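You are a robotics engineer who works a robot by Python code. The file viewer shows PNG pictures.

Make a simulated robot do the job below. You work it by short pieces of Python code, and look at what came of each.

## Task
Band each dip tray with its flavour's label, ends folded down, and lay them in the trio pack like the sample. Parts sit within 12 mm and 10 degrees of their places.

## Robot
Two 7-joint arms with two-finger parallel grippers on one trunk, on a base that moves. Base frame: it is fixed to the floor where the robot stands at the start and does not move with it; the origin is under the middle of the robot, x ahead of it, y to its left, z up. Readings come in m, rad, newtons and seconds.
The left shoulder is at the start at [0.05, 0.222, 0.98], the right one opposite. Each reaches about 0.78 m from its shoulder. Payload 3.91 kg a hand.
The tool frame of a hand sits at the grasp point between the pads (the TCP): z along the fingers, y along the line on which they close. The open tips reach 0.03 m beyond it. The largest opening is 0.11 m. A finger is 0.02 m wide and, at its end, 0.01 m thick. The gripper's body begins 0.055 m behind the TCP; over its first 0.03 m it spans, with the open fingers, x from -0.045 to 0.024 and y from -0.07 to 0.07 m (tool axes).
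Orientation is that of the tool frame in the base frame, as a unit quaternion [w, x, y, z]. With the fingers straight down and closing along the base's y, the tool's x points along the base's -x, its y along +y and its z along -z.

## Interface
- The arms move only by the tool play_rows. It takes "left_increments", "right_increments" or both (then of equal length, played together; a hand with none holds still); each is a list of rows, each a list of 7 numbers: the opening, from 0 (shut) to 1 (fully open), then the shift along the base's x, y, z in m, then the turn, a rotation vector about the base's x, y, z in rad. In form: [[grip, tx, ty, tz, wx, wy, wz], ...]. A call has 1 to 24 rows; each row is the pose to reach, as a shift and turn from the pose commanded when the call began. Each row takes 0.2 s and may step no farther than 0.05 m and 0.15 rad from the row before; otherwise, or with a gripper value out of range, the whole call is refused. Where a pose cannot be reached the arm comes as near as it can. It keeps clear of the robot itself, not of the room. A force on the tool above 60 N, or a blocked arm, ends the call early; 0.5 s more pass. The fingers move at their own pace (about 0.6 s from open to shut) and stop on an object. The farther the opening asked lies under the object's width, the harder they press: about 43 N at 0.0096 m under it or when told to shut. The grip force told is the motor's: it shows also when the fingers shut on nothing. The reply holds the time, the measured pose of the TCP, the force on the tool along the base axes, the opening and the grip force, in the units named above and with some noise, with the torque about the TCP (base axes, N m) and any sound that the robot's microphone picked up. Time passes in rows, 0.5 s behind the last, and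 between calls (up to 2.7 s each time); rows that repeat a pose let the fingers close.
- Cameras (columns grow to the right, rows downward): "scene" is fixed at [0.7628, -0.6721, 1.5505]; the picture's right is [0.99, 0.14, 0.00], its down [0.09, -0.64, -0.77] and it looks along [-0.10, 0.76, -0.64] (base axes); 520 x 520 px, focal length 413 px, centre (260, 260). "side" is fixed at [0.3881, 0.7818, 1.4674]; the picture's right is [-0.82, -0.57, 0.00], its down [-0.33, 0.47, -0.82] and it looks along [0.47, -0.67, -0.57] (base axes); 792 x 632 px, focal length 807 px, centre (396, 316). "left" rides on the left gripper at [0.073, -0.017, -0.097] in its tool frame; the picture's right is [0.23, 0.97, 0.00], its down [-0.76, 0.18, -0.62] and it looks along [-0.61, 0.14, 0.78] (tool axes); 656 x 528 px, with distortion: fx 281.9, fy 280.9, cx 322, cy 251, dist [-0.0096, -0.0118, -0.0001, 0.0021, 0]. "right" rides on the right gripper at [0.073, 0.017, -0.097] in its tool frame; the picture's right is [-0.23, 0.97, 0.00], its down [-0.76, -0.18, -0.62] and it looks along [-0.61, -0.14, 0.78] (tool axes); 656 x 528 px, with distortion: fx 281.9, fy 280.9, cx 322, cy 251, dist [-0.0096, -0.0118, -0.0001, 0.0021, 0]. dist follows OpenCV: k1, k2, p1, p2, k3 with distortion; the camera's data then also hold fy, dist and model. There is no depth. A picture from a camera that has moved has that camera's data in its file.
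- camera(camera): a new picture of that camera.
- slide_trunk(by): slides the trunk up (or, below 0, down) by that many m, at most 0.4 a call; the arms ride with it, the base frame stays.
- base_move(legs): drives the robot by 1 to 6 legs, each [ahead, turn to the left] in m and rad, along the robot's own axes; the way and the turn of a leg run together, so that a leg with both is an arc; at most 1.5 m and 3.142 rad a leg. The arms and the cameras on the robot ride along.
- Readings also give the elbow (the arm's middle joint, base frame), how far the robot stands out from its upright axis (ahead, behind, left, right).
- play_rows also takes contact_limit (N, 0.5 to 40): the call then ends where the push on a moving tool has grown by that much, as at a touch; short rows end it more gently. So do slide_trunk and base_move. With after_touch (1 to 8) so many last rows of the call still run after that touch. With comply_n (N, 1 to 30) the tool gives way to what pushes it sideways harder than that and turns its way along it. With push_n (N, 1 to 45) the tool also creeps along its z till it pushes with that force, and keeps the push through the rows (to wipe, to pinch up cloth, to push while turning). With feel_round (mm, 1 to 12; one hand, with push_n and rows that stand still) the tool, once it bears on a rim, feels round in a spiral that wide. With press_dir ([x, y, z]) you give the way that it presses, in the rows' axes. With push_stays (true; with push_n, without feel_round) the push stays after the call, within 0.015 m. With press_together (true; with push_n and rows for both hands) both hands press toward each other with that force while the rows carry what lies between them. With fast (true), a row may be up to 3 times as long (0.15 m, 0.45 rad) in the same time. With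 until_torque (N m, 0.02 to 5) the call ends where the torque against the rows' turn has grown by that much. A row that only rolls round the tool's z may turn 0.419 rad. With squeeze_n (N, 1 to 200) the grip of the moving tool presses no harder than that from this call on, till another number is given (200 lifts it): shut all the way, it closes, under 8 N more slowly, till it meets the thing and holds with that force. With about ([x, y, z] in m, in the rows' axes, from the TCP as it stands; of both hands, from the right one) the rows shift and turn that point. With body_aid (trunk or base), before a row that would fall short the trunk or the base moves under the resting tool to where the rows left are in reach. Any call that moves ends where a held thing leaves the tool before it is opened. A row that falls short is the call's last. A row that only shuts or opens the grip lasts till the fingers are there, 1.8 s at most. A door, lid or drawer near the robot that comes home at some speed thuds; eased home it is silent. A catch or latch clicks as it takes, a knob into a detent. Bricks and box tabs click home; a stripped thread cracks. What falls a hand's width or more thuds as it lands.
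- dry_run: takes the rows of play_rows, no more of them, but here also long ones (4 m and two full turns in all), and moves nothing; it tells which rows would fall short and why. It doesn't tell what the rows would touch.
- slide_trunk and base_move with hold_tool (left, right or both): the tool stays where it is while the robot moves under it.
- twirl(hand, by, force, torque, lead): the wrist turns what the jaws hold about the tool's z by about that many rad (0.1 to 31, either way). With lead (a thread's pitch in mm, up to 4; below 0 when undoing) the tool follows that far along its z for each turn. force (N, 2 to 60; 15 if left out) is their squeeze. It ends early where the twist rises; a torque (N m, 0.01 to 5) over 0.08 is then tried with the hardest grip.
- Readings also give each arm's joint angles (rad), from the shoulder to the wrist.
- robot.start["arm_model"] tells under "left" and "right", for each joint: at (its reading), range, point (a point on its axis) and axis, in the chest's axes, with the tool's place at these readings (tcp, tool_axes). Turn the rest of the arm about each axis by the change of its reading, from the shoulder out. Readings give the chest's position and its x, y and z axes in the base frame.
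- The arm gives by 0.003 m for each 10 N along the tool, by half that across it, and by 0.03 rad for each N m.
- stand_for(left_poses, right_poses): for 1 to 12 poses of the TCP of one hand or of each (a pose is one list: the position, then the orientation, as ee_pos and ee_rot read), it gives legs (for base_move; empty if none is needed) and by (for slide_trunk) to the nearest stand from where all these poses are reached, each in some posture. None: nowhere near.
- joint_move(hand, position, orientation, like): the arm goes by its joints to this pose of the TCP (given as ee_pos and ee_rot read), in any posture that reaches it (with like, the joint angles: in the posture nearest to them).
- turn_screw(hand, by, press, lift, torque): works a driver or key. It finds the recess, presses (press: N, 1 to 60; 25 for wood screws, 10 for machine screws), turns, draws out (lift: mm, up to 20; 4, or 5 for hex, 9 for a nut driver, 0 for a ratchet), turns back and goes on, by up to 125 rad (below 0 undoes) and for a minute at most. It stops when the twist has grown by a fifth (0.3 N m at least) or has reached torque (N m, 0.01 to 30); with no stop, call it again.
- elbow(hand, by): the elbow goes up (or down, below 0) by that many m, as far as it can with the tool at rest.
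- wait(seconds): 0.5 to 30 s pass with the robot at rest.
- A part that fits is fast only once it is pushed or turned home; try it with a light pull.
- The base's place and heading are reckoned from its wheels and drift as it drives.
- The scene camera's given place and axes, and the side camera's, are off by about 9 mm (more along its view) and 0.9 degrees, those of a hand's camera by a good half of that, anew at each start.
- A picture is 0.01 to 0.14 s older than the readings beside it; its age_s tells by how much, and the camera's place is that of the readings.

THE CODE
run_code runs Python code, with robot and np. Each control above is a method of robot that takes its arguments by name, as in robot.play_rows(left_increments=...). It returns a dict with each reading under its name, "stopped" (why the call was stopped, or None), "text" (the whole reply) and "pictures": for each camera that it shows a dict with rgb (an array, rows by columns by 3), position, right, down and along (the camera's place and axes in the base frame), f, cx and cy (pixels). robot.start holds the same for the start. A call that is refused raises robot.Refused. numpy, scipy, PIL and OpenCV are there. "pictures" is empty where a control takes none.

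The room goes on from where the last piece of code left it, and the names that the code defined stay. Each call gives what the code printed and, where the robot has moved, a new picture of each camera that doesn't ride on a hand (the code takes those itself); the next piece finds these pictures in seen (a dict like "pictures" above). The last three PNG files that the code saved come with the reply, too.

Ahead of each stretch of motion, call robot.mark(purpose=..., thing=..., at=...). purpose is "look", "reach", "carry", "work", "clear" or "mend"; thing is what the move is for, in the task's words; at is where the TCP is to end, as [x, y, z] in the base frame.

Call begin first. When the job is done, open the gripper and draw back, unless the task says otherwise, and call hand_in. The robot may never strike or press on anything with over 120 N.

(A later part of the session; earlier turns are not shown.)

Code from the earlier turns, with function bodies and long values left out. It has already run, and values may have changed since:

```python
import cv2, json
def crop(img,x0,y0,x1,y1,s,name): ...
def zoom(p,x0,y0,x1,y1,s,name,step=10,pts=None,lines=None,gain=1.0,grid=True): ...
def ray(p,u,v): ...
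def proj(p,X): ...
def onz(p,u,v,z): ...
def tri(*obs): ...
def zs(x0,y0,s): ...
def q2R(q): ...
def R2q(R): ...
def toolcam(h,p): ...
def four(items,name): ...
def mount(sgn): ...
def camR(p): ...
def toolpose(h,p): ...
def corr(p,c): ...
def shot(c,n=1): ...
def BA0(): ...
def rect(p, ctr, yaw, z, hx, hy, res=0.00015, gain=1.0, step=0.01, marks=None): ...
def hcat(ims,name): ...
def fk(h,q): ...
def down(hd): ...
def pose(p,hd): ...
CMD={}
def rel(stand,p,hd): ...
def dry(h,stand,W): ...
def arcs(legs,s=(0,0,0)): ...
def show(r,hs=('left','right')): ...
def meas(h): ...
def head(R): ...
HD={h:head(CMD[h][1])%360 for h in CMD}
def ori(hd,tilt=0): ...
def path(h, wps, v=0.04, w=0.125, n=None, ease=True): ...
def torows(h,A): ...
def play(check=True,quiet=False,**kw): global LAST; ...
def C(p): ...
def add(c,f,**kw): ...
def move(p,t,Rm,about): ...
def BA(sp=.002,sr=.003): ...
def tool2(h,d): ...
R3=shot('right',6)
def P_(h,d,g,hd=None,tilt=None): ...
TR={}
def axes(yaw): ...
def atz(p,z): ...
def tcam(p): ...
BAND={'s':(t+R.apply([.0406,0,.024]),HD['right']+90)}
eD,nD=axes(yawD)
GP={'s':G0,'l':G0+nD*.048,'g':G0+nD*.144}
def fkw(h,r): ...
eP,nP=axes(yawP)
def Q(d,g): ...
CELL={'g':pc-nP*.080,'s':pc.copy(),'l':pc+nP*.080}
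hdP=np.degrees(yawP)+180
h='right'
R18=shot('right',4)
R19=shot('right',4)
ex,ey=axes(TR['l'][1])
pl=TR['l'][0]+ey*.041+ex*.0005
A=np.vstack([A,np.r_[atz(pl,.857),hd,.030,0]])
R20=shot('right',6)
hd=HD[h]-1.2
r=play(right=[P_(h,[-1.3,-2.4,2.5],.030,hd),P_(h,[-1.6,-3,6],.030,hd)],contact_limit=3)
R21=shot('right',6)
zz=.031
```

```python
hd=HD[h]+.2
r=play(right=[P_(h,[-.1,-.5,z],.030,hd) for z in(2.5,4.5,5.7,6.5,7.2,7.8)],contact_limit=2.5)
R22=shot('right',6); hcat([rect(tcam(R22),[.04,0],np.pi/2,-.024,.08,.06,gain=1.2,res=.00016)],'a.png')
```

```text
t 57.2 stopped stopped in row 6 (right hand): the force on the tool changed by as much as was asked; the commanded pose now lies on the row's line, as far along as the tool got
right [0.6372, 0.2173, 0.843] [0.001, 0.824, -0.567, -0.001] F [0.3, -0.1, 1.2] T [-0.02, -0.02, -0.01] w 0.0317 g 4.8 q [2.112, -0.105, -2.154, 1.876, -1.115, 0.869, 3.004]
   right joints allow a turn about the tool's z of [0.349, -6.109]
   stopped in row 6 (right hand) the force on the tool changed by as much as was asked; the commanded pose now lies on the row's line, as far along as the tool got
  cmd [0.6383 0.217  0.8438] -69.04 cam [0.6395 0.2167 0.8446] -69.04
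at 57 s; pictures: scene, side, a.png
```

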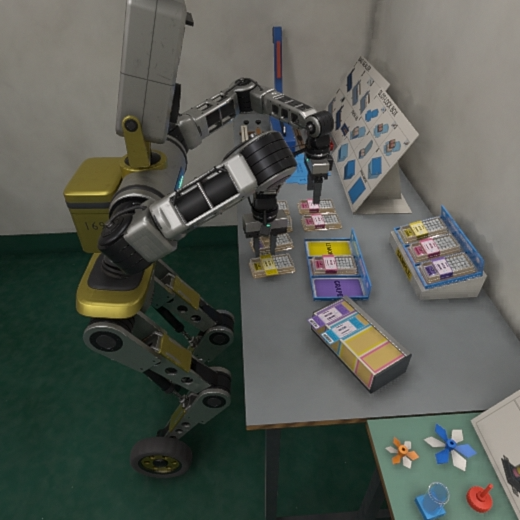

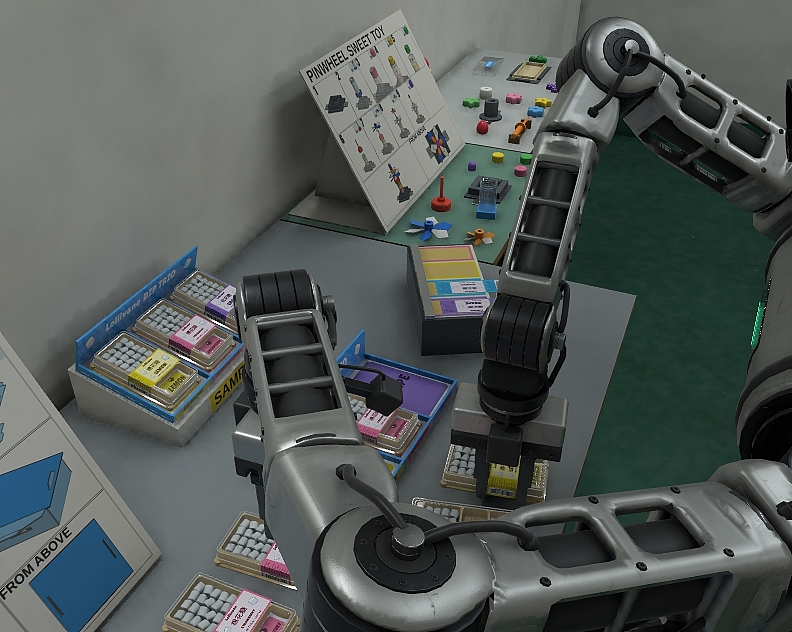

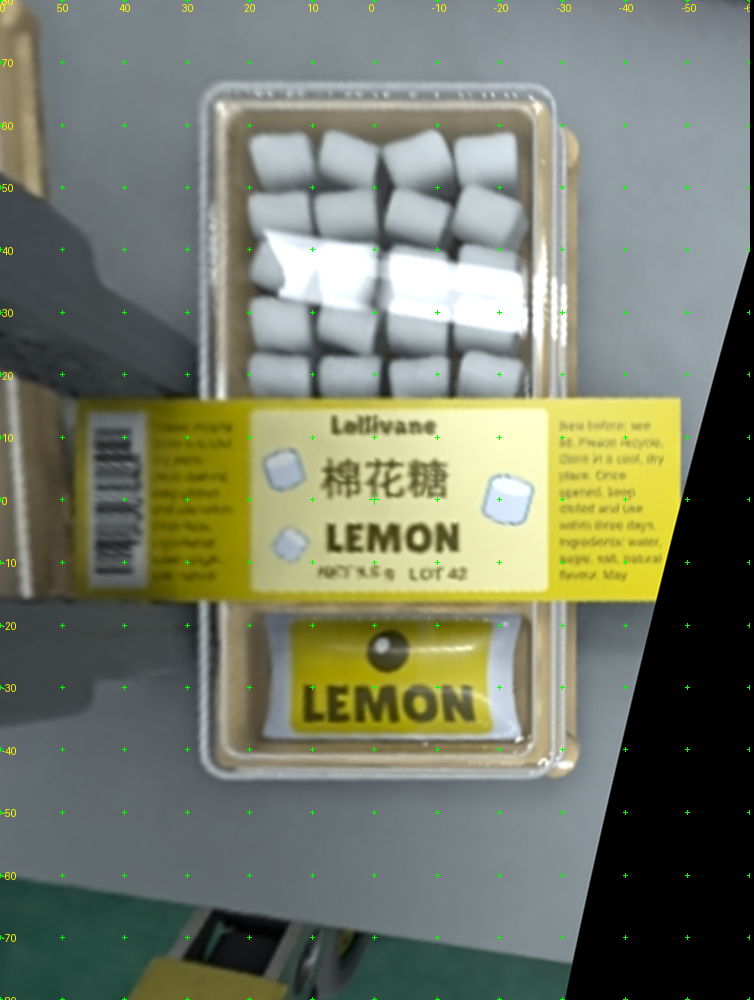

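```python
h='right'
t,R=CMD['right']; BAND['l']=(t+R.apply([.0406,0,.024]),HD['right']+90); print(BAND)
robot.mark(purpose='clear',thing='lemon label',at=list(map(float,tool2(h,[-1,0,-22]))))
r=play(right=[P_(h,[0,0,0],.040),P_(h,[0,0,0],.040),P_(h,[-.5,0,-7],.040),P_(h,[-1,0,-22],.040)])
R23=shot('right',4)
robot.mark(purpose='reach',thing='lemon label on its tray (left hand); grape label (right hand)',at=list(map(float,atz(BAND['l'][0],.851))))
AR=path('right',[([.665,.18,.905],-55,.040),(atz(GP['g']-eD*.015+nD*.015,.912),28,.040),(atz(GP['g'],.901),39.87,.040)],v=.035,w=.13)
AR=np.vstack([AR,np.r_[atz(GP['g'],.897),39.87,.040,0]])
AL=path('left',[(atz(BAND['l'][0],.885)+[.012,.03,0],200,.067),(atz(BAND['l'][0],.866),BAND['l'][1]+180,.067)],n=11)
AL=np.vstack([[P_('left',[0,0,0],.067)]]*(len(AR)-11)+[AL,np.r_[atz(BAND['l'][0],.862),BAND['l'][1]+180,.067,0]]); print(len(AR),len(AL))
r=play(left=AL,right=AR)
L14=shot('left',6)
hcat([rect(tcam(R23),[.041,0],np.pi/2,-.046,.08,.055,gain=1.2,res=.00017),rect(tcam(L14),[0,0],np.pi,-.041,.08,.055,gain=1.2,res=.00017)],'b.png')
```

```text
{'s': (array([0.6879, 0.0568, 0.8205]), np.float64(11.262273504280373)), 'l': (array([0.6528, 0.179 , 0.8199]), np.float64(20.962289469999746))}
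t 58.4 stopped None
right [0.6383, 0.2187, 0.8648] [0.001, 0.824, -0.566, 0.0] F [-0.3, -1.0, -0.6] T [0.03, -0.02, -0.02] w 0.0397 g 0.0 q [2.149, -0.079, -2.11, 1.88, -1.073, 0.916, 2.981]
   right joints allow a turn about the tool's z of [0.349, -6.109]
  cmd [0.638  0.218  0.8658] -69.04 cam [0.638  0.2186 0.8655] -69.05
18 19
t 62.5 stopped None
left [0.6506, 0.1783, 0.8603] [-0.001, -0.179, 0.984, 0.002] F [-0.2, 0.3, 0.0] T [0.02, 0.01, 0.02] w 0.0689 g 0.0 q [1.744, 0.297, -1.799, 2.047, -1.504, 1.342, -1.213]
right [0.7828, -0.0535, 0.897] [-0.002, 0.94, 0.341, -0.002] F [-0.3, 0.1, 0.1] T [0.01, -0.02, -0.03] w 0.0397 g 0.1 q [2.056, 0.925, -2.119, 1.951, -1.353, 1.332, 0.38]
   left joints allow a turn about the tool's z of [1.745, -4.189]
   right joints allow a turn about the tool's z of [2.618, -3.316]
  cmd [0.6528 0.179  0.862 ] 200.96 cam [0.6506 0.1779 0.8613] -159.49
  cmd [ 0.7838 -0.0528  0.897 ] 39.87 cam [ 0.7849 -0.0518  0.8984] 39.75
at 63 s; pictures: scene, side, b.png
```

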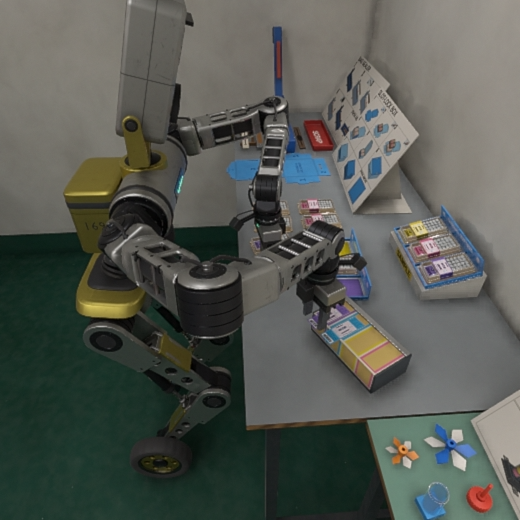

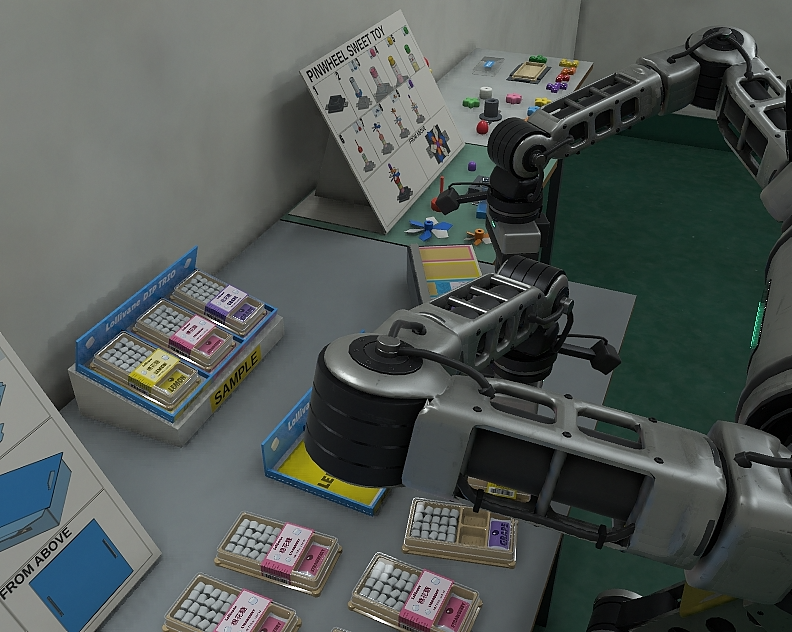

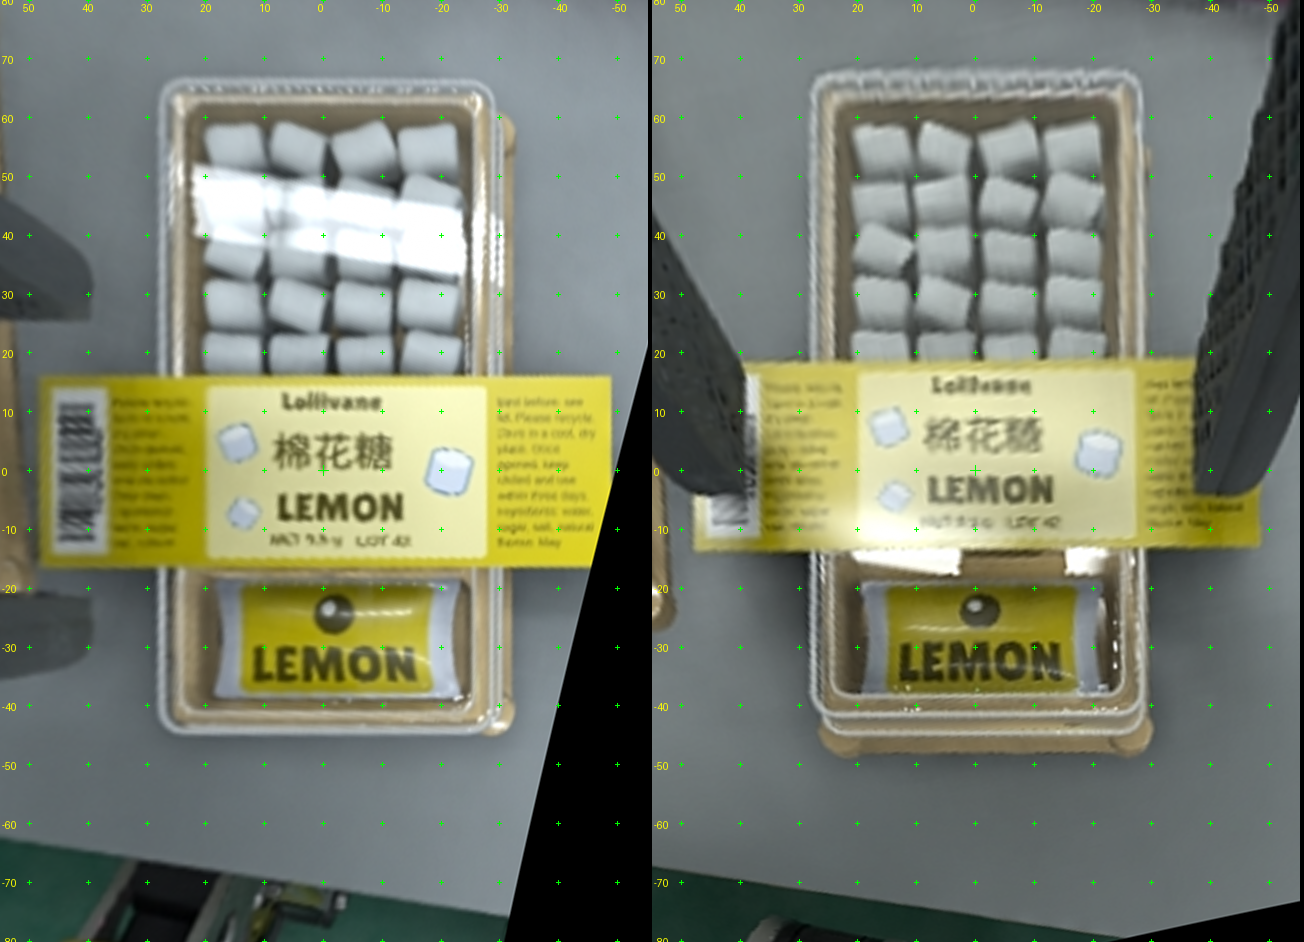

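```python
h='left'
top=tool2(h,[-1.5,-.1,11]); Rl=CMD[h][1]
robot.mark(purpose='work',thing='lemon label: fold its ends down and press it home',at=list(map(float,Q([0,0,11.5],0)[:3])))
r=play(left=[Q([0,0,z],.067) for z in(-7.5,-3,0,2.5,5.5,8.5,11.5)],contact_limit=8)
L15=shot('left',4)
assert r['stopped'] is None
r=play(left=[Q([0,0,11.5],.055)]*3,squeeze_n=18)
L16=shot('left',4)
hcat([rect(tcam(p),[0,0],np.pi,-.0185,.07,.045,gain=1.3,res=.00014) for p in(L15,L16)],'a.png')
```

```text
t 64.3 stopped None
left [0.6521, 0.1793, 0.8363] [0.0, -0.177, 0.984, 0.001] F [0.7, 0.3, 0.3] T [0.04, -0.05, 0.01] w 0.0689 g 0.1 q [1.698, 0.29, -1.841, 2.033, -1.566, 1.309, -1.211]
   left joints allow a turn about the tool's z of [1.745, -4.189]
  cmd [0.6542 0.1795 0.8395] 200.96 cam [0.653  0.1805 0.8373] -159.41
t 65.5 stopped None
left [0.6521, 0.1793, 0.8363] [0.0, -0.177, 0.984, 0.001] F [0.3, 0.5, 0.6] T [0.03, -0.01, -0.03] w 0.0634 g 16.1 q [1.698, 0.29, -1.841, 2.033, -1.566, 1.309, -1.211]
   left_mean force [-0.13, -0.15, -0.14]
   right_mean force [-0.31, -0.11, 0.04]
   left joints allow a turn about the tool's z of [1.745, -4.189]
   heard thud, thud
  cmd [0.6542 0.1795 0.8395] 200.96 cam [0.653  0.1805 0.8373] -159.39
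at 66 s; pictures: scene, side, a.png
```

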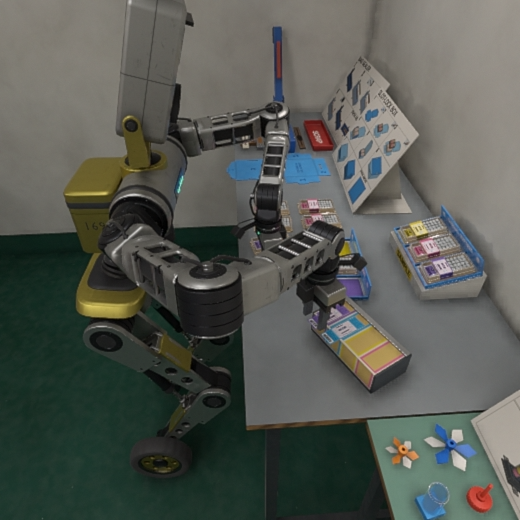

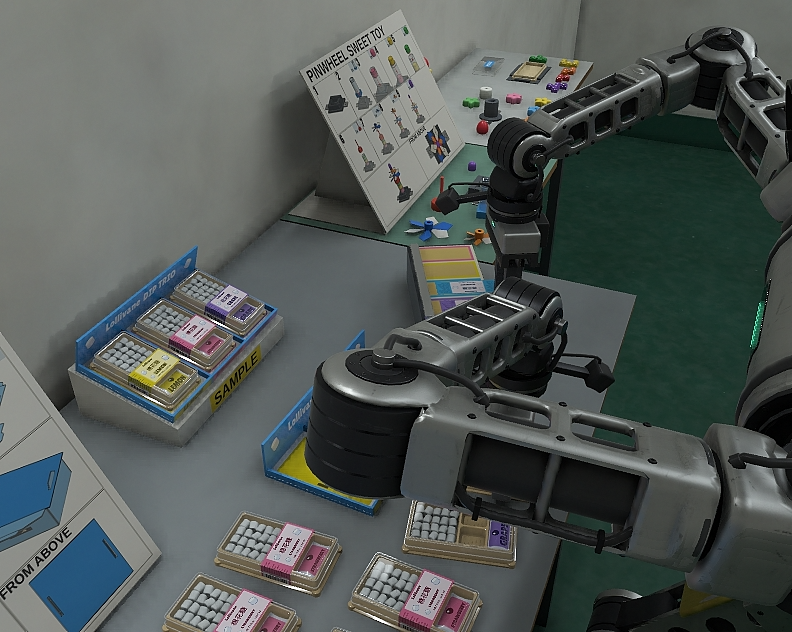

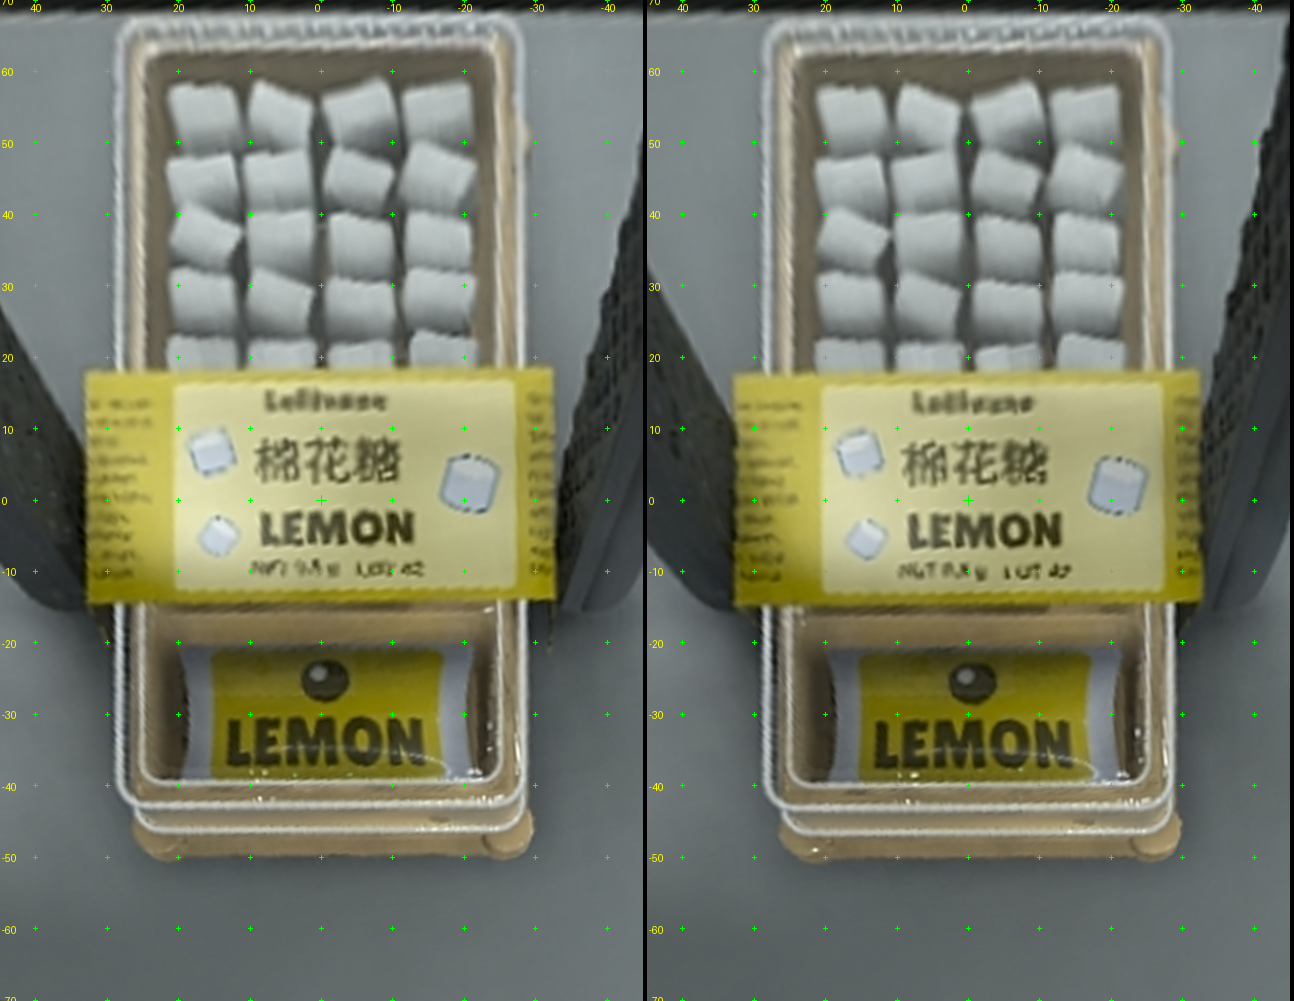

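```python
r=play(left=[Q([0,0,z],.055) for z in(13.5,15.5,17,17)])
L17=shot('left',4)
r=play(left=[Q([0,0,12],.055),Q([0,0,7],.055)])
L18=shot('left',4); R24=shot('right',4)
hcat([rect(tcam(p),[0,0],np.pi,-.0168,.07,.045,gain=1.3,res=.00014) for p in(L17,L18)],'a.png')
zoom(R24,0,0,656,400,2,'b.png',step=40)
```

```text
t 66.6 stopped None
left [0.6522, 0.1791, 0.836] [0.001, -0.179, 0.984, 0.001] F [-1.5, 1.4, 12.4] T [0.03, 0.04, 0.01] w 0.0634 g 16.2 q [1.695, 0.29, -1.843, 2.032, -1.569, 1.309, -1.211]
   left joints allow a turn about the tool's z of [1.745, -4.189]
  cmd [0.6542 0.1795 0.834 ] 200.96 cam [0.6531 0.1803 0.837 ] -159.37
t 67.4 stopped None
left [0.6525, 0.1782, 0.8415] [0.001, -0.178, 0.984, 0.001] F [0.7, -0.7, -0.7] T [-0.02, -0.01, -0.01] w 0.0634 g 16.4 q [1.703, 0.291, -1.833, 2.033, -1.557, 1.316, -1.213]
   left joints allow a turn about the tool's z of [1.745, -4.189]
  cmd [0.6542 0.1795 0.844 ] 200.96 cam [0.6534 0.1792 0.8422] -159.44
at 67 s; pictures: scene, side, a.png, b.png
```

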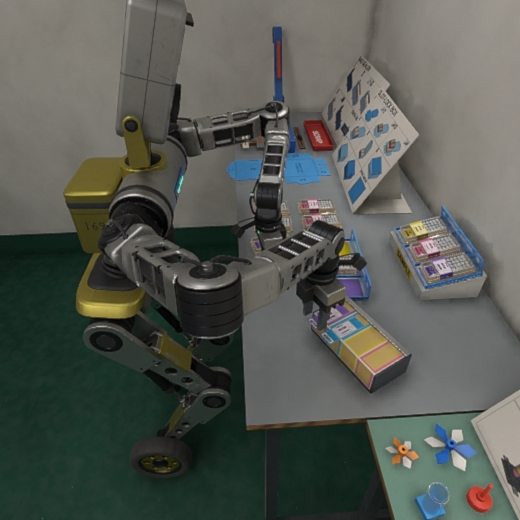

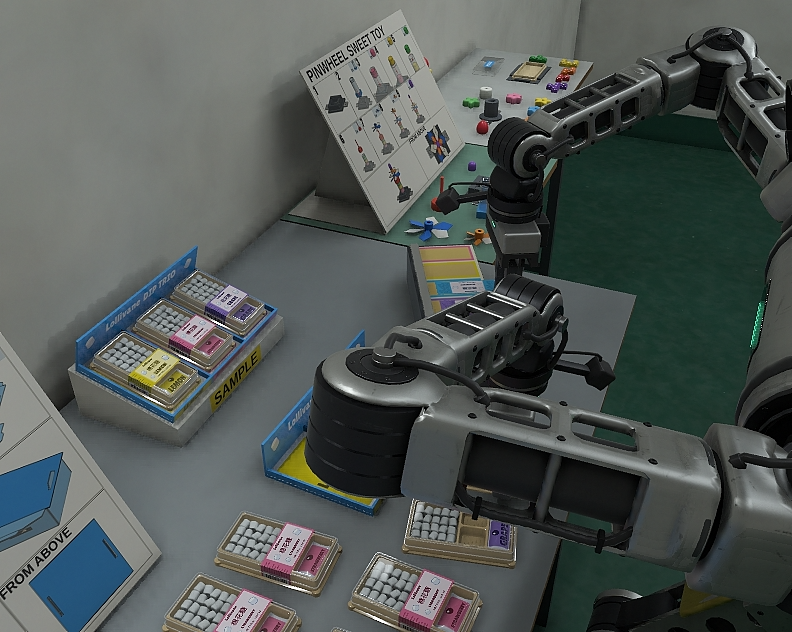

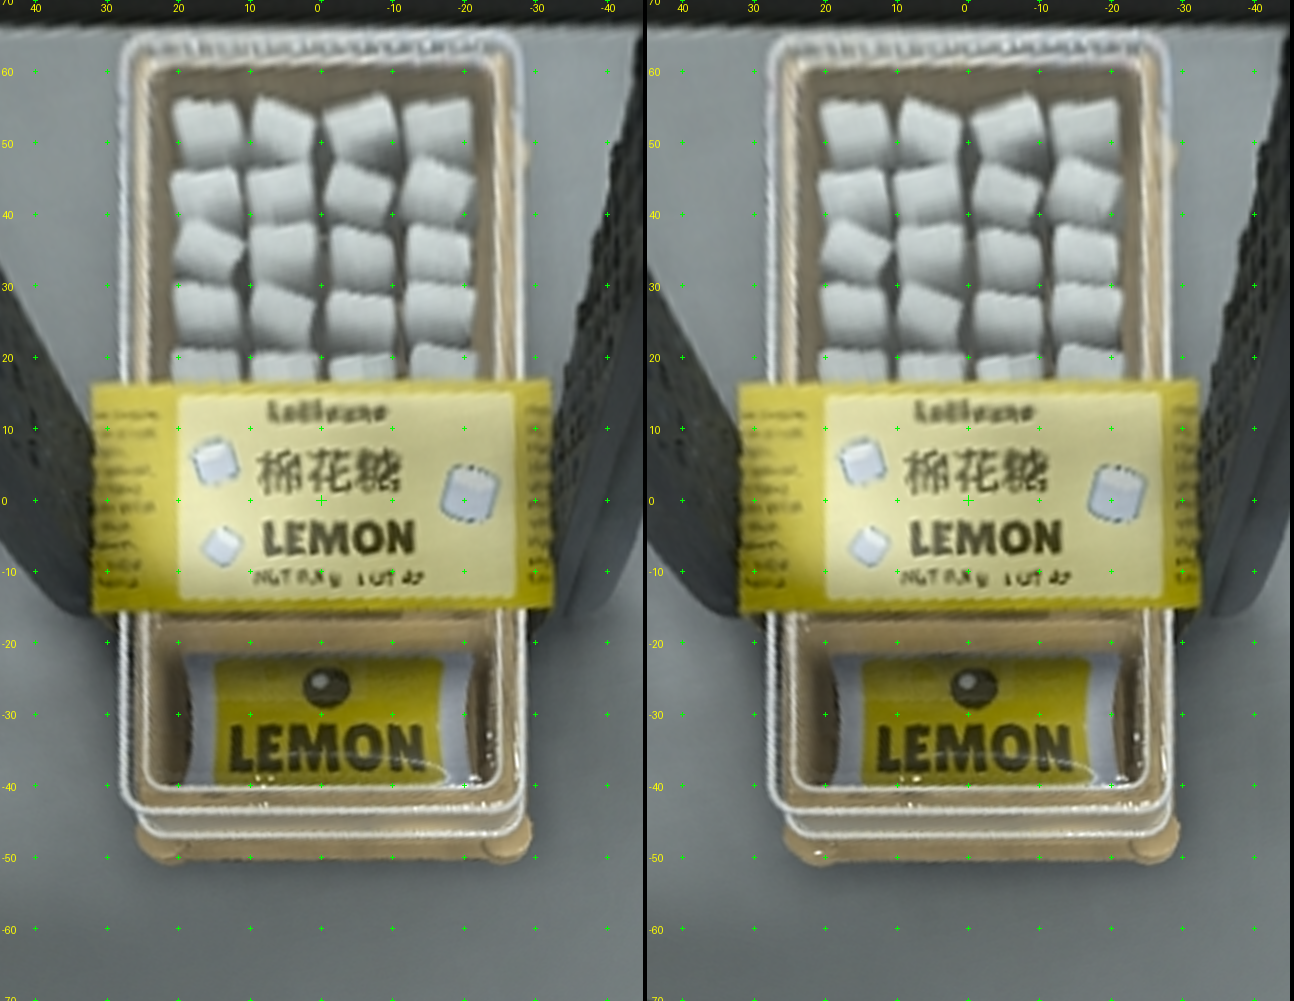

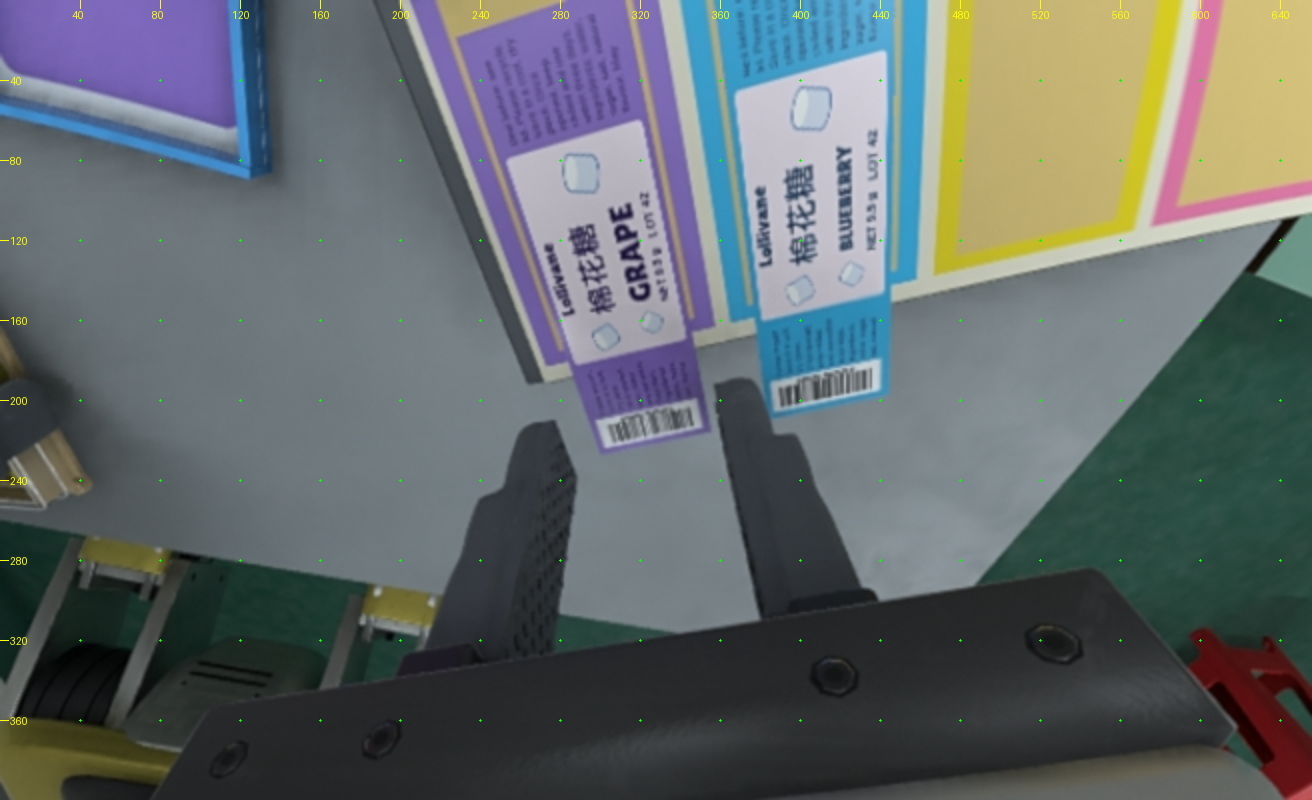

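```python
tg=CELL['l']-eP*.0098+nP*.0005; c0=CMD[h][0]
robot.mark(purpose='carry',thing='banded lemon tray into the trio pack',at=list(map(float,atz(tg,.842))))
A=path('left',[(atz(c0+(tg-c0)*.08,.876),HD[h]-1,.055),(atz(c0+(tg-c0)*.92,.878),hdP,.055),(atz(tg,.858),hdP,.055)],v=.02); print(len(A))
r=play(left=A)
L19=shot('left',6)
hcat([rect(tcam(L19),[0,0],np.pi,-z,.08,.055,gain=1.3,res=.00017) for z in(.0168,.045)],'a.png')
```

```text
13
t 70.4 stopped None
left [0.8047, 0.2819, 0.8549] [0.0, -0.08, 0.997, 0.001] F [0.3, 0.2, -0.1] T [0.02, 0.04, 0.03] w 0.0634 g 16.1 q [1.679, 0.428, -1.803, 1.518, -1.464, 1.391, -2.068]
   left joints allow a turn about the tool's z of [0.873, -5.236]
  cmd [0.8065 0.281  0.858 ] 189.16 cam [0.8055 0.2829 0.856 ] -170.77
at 70 s; pictures: scene, side, a.png
```

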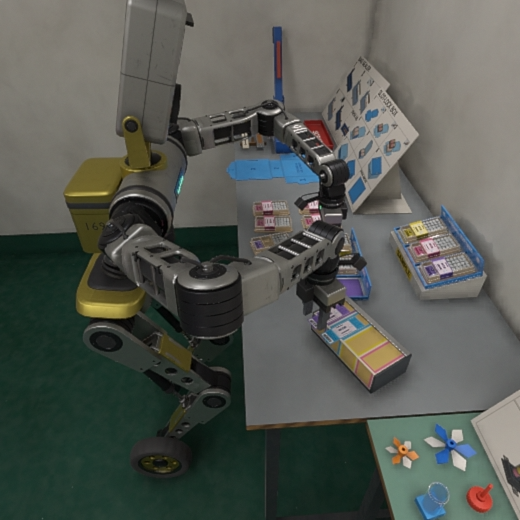

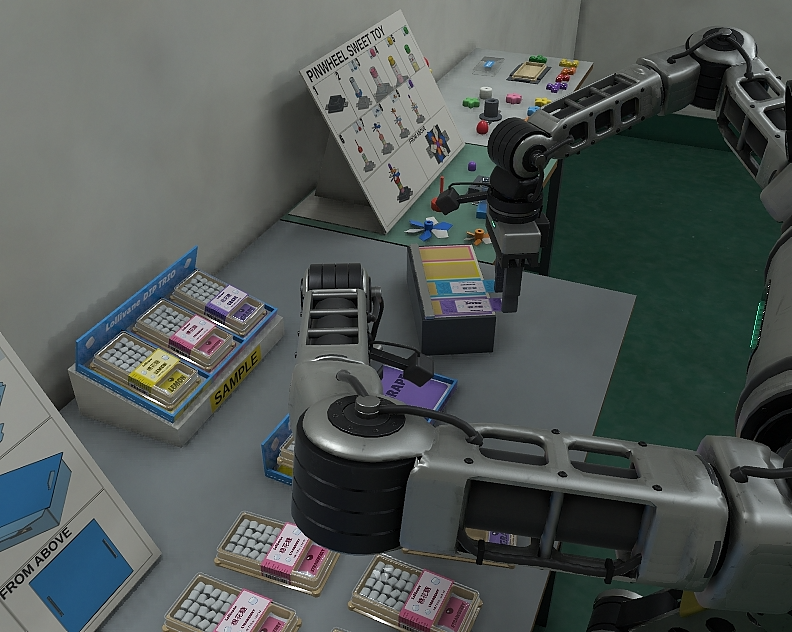

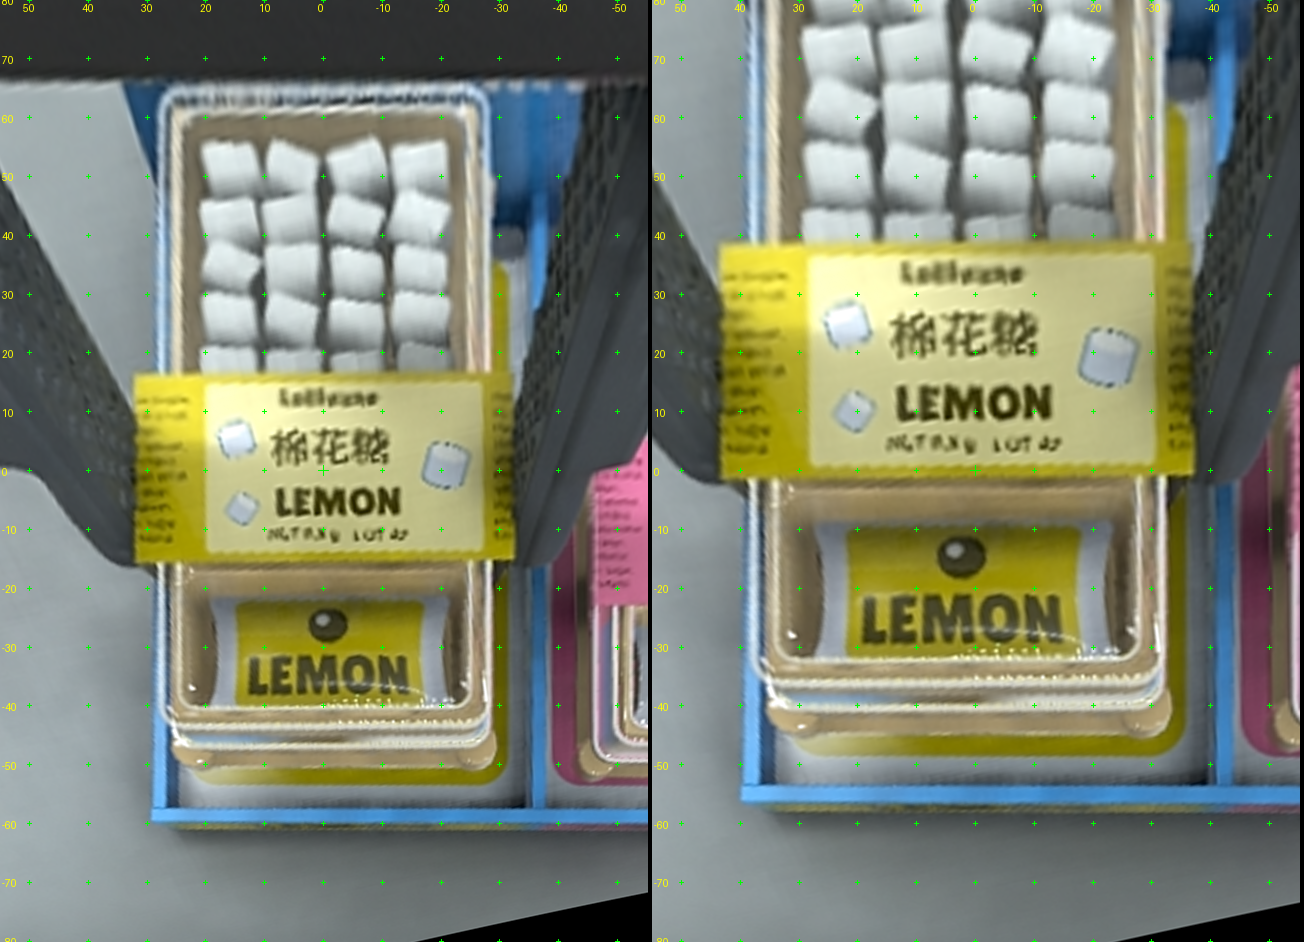

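```python
h='left'
r=play(left=[P_(h,[0,-1.3,z],.055) for z in(4,8,11,12.3,13.3,14.3,15.3)],contact_limit=2.5)
L20=shot('left',4)
assert r['stopped'] or r['left_force'][2]>1.2
robot.mark(purpose='clear',thing='banded lemon tray',at=[.74,.50,.94])
r=play(left=[P_(h,[0,0,0],.069),P_(h,[0,0,-.5],.069),P_(h,[0,0,-8],.069),P_(h,[0,0,-26],.069)])
L21=shot('left',4)
A=path('left',[([.798,.315,.895],190,.069),([.74,.50,.94],198,.069)],v=.04); print(len(A))
r=play(left=A); show(r,['right'])
hcat([rect(tcam(L20),[0,0],np.pi,-.0168,.08,.055,gain=1.3,res=.00017),rect(tcam(L21),[0,0],np.pi,-.0425,.08,.055,gain=1.3,res=.00017)],'a.png')
R25=shot('right',6); print(toolpose('right',R25)[0],head(toolpose('right',R25)[1]),CMD['right'][0],HD['right'])
hcat([rect(tcam(p),[.04,0],np.pi/2,-.0375,.05,.055,gain=1.2,res=.00017) for p in(R3,R25)],'b.png')
```

```text
t 72.5 stopped stopped in row 7 (left hand): the force on the tool changed by as much as was asked; the commanded pose now lies on the row's line, as far along as the tool got
left [0.8042, 0.2811, 0.8419] [0.0, -0.08, 0.997, 0.001] F [0.7, 0.1, 1.2] T [-0.05, 0.03, 0.02] w 0.0634 g 16.1 q [1.653, 0.421, -1.812, 1.513, -1.484, 1.368, -2.059]
   left joints allow a turn about the tool's z of [0.873, -5.061]
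   stopped in row 7 (left hand) the force on the tool changed by as much as was asked; the commanded pose now lies on the row's line, as far along as the tool got
  cmd [0.8043 0.2805 0.8423] 189.25 cam [0.8044 0.2799 0.8426] -170.75
t 73.7 stopped None
left [0.8033, 0.2782, 0.8705] [0.0, -0.08, 0.997, 0.0] F [-0.7, -0.3, -0.3] T [-0.03, -0.03, 0.0] w 0.0686 g 0.0 q [1.698, 0.429, -1.782, 1.531, -1.449, 1.419, -2.056]
   left joints allow a turn about the tool's z of [0.873, -5.236]
  cmd [0.8042 0.2805 0.8683] 189.25 cam [0.804  0.279  0.8701] -170.83
8
t 75.7 stopped None
left [0.7374, 0.5004, 0.9402] [0.001, -0.152, 0.988, -0.003] F [0.1, 0.7, 0.4] T [0.01, -0.05, 0.01] w 0.0686 g 0.1 q [1.859, 1.058, -1.752, 1.709, -1.417, 1.62, -2.347]
   left joints allow a turn about the tool's z of [0.524, -5.411]
  cmd [0.74 0.5  0.94] 198.0 cam [0.7393 0.4995 0.9433] -162.55
t 75.7 stopped None
right [0.783, -0.0533, 0.8958] [-0.001, 0.941, 0.34, -0.002] F [1.0, 0.4, -0.2] T [0.03, 0.02, -0.02] w 0.0397 g 0.1 q [2.056, 0.927, -2.119, 1.953, -1.353, 1.332, 0.382]
   left joints allow a turn about the tool's z of [0.524, -5.411]
[ 0.7845 -0.0519  0.8985] 39.700663530605745 [ 0.7838 -0.0528  0.897 ] 39.87
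at 76 s; pictures: scene, side, a.png, b.png
```

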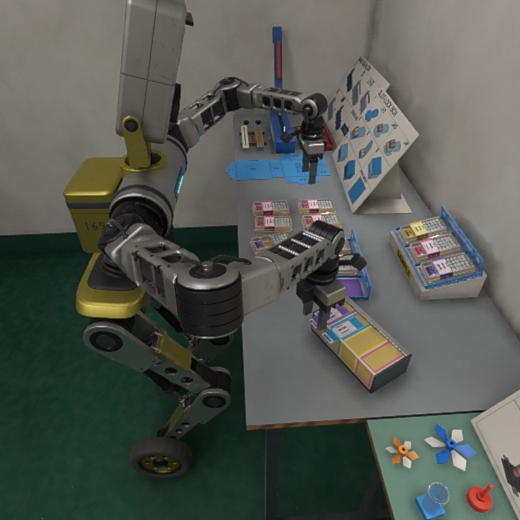

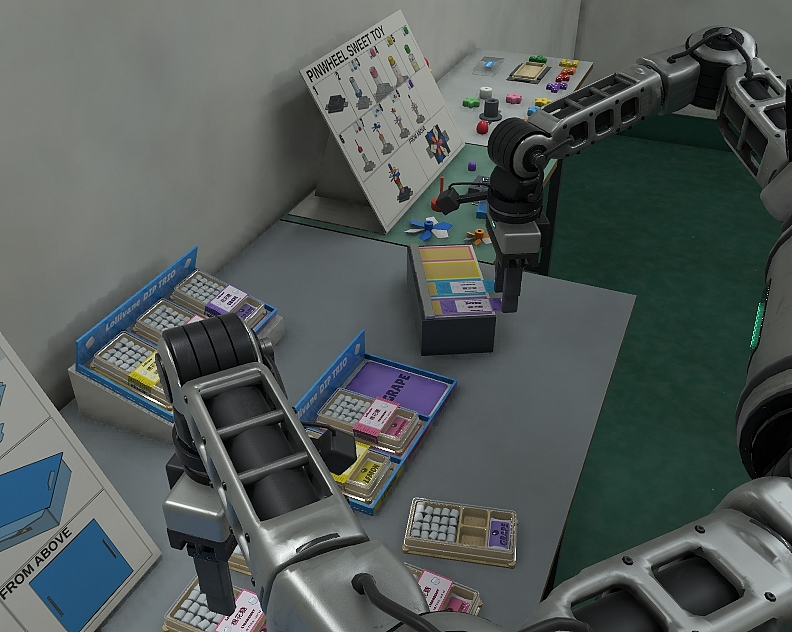

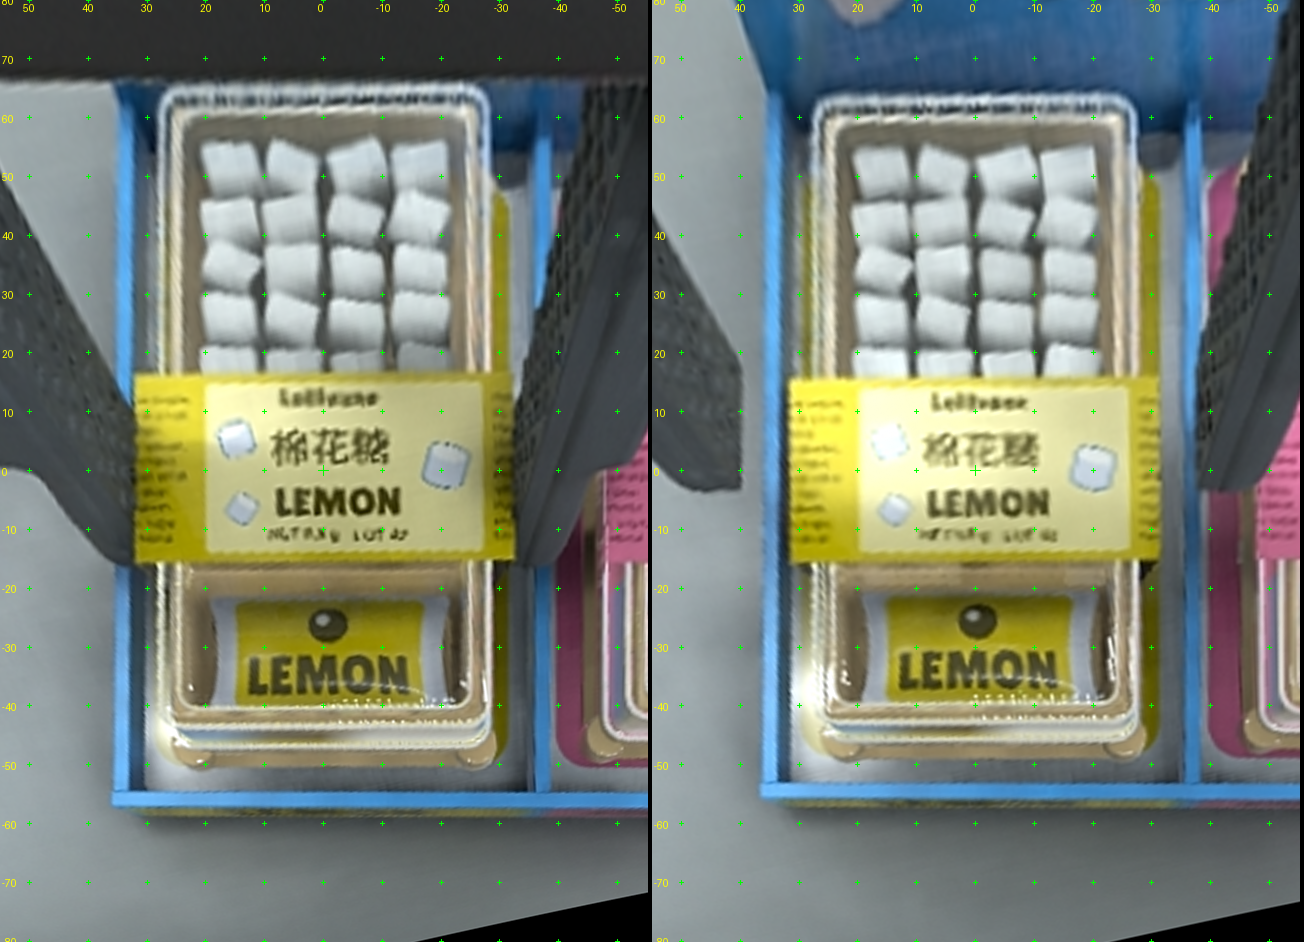

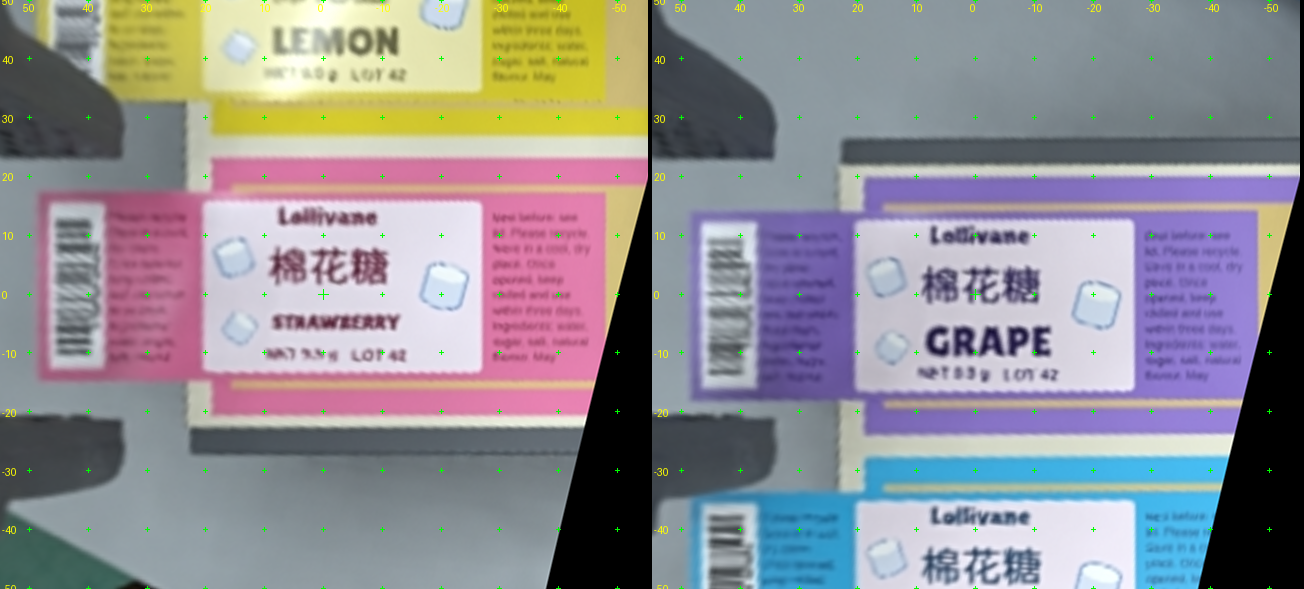

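```python
h='right'
robot.mark(purpose='reach',thing='grape label',at=list(map(float,tool2(h,[0,1.9,13]))))
r=play(right=[P_(h,[0,1.9,z],.040) for z in(3,8,13)],contact_limit=4)
assert r['stopped'] is None
R26=shot('right',4)
a=np.asarray(rect(tcam(R26),[.04,0],np.pi/2,-.024,.025,.035,res=.0002,step=1)).astype(float)
m=(a.min(2)>0.8*np.percentile(a.min(2),90)).astype(np.uint8); n,lab,stt,_=cv2.connectedComponentsWithStats(cv2.morphologyEx(m,cv2.MORPH_OPEN,np.ones((5,5),np.uint8)))
x,y,w_,h_,_=stt[1+np.argmax(stt[1:,4])]; off=(25-(y+h_/2)*.2, 35-(x+w_/2)*.2, w_*.2,h_*.2); print(off)
if abs(off[0])<1.2 and abs(off[1]+3.6)<1.3:
    r=play(right=[P_(h,[0,0,0],.030)]*3,squeeze_n=4)
    assert .0308<r['right_grip_width']<.033
    robot.mark(purpose='work',thing='grape label: peel it off the liner',at=list(map(float,tool2(h,[-4,0,-8]))))
    r=play(right=[P_(h,[-1,0,-2],.030),P_(h,[-2.5,0,-5],.030),P_(h,[-4,0,-9],.030)],contact_limit=6)
R27=shot('right',4)
hcat([rect(tcam(p),[.04,0],np.pi/2,-.024,.07,.055,gain=1.2,res=.00017) for p in(R26,R27)],'a.png')
```

```text
t 76.8 stopped None
right [0.7839, -0.0527, 0.8855] [-0.001, 0.941, 0.34, -0.002] F [1.6, 0.1, 0.4] T [0.01, 0.0, 0.0] w 0.0397 g 0.1 q [2.028, 0.925, -2.128, 1.95, -1.377, 1.307, 0.382]
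   right joints allow a turn about the tool's z of [2.618, -3.316]
  cmd [ 0.785  -0.0543  0.884 ] 39.87 cam [ 0.7852 -0.0521  0.8872] 39.72
(np.float64(-0.3000000000000007), np.float64(-3.4000000000000057), np.float64(46.800000000000004), np.float64(29.0))
t 78.3 stopped None
right [0.784, -0.0527, 0.8853] [-0.001, 0.941, 0.34, -0.002] F [-0.4, 0.2, -0.2] T [-0.01, 0.0, -0.03] w 0.0317 g 4.2 q [2.028, 0.925, -2.128, 1.95, -1.377, 1.307, 0.382]
   left_mean force [0.15, -0.07, -0.07]
   right_mean force [0.1, 0.03, -0.02]
   right joints allow a turn about the tool's z of [2.618, -3.316]
  cmd [ 0.785  -0.0543  0.884 ] 39.87 cam [ 0.7852 -0.0521  0.887 ] 39.73
t 79.3 stopped None
right [0.781, -0.057, 0.8915] [-0.001, 0.941, 0.34, -0.002] F [-0.1, 0.8, 0.0] T [0.02, 0.0, -0.01] w 0.0317 g 4.8 q [2.047, 0.942, -2.121, 1.963, -1.367, 1.328, 0.38]
   right joints allow a turn about the tool's z of [2.618, -3.316]
  cmd [ 0.7819 -0.0569  0.893 ] 39.87 cam [ 0.7808 -0.0567  0.8938] 39.66
at 79 s; pictures: scene, side, a.png
```

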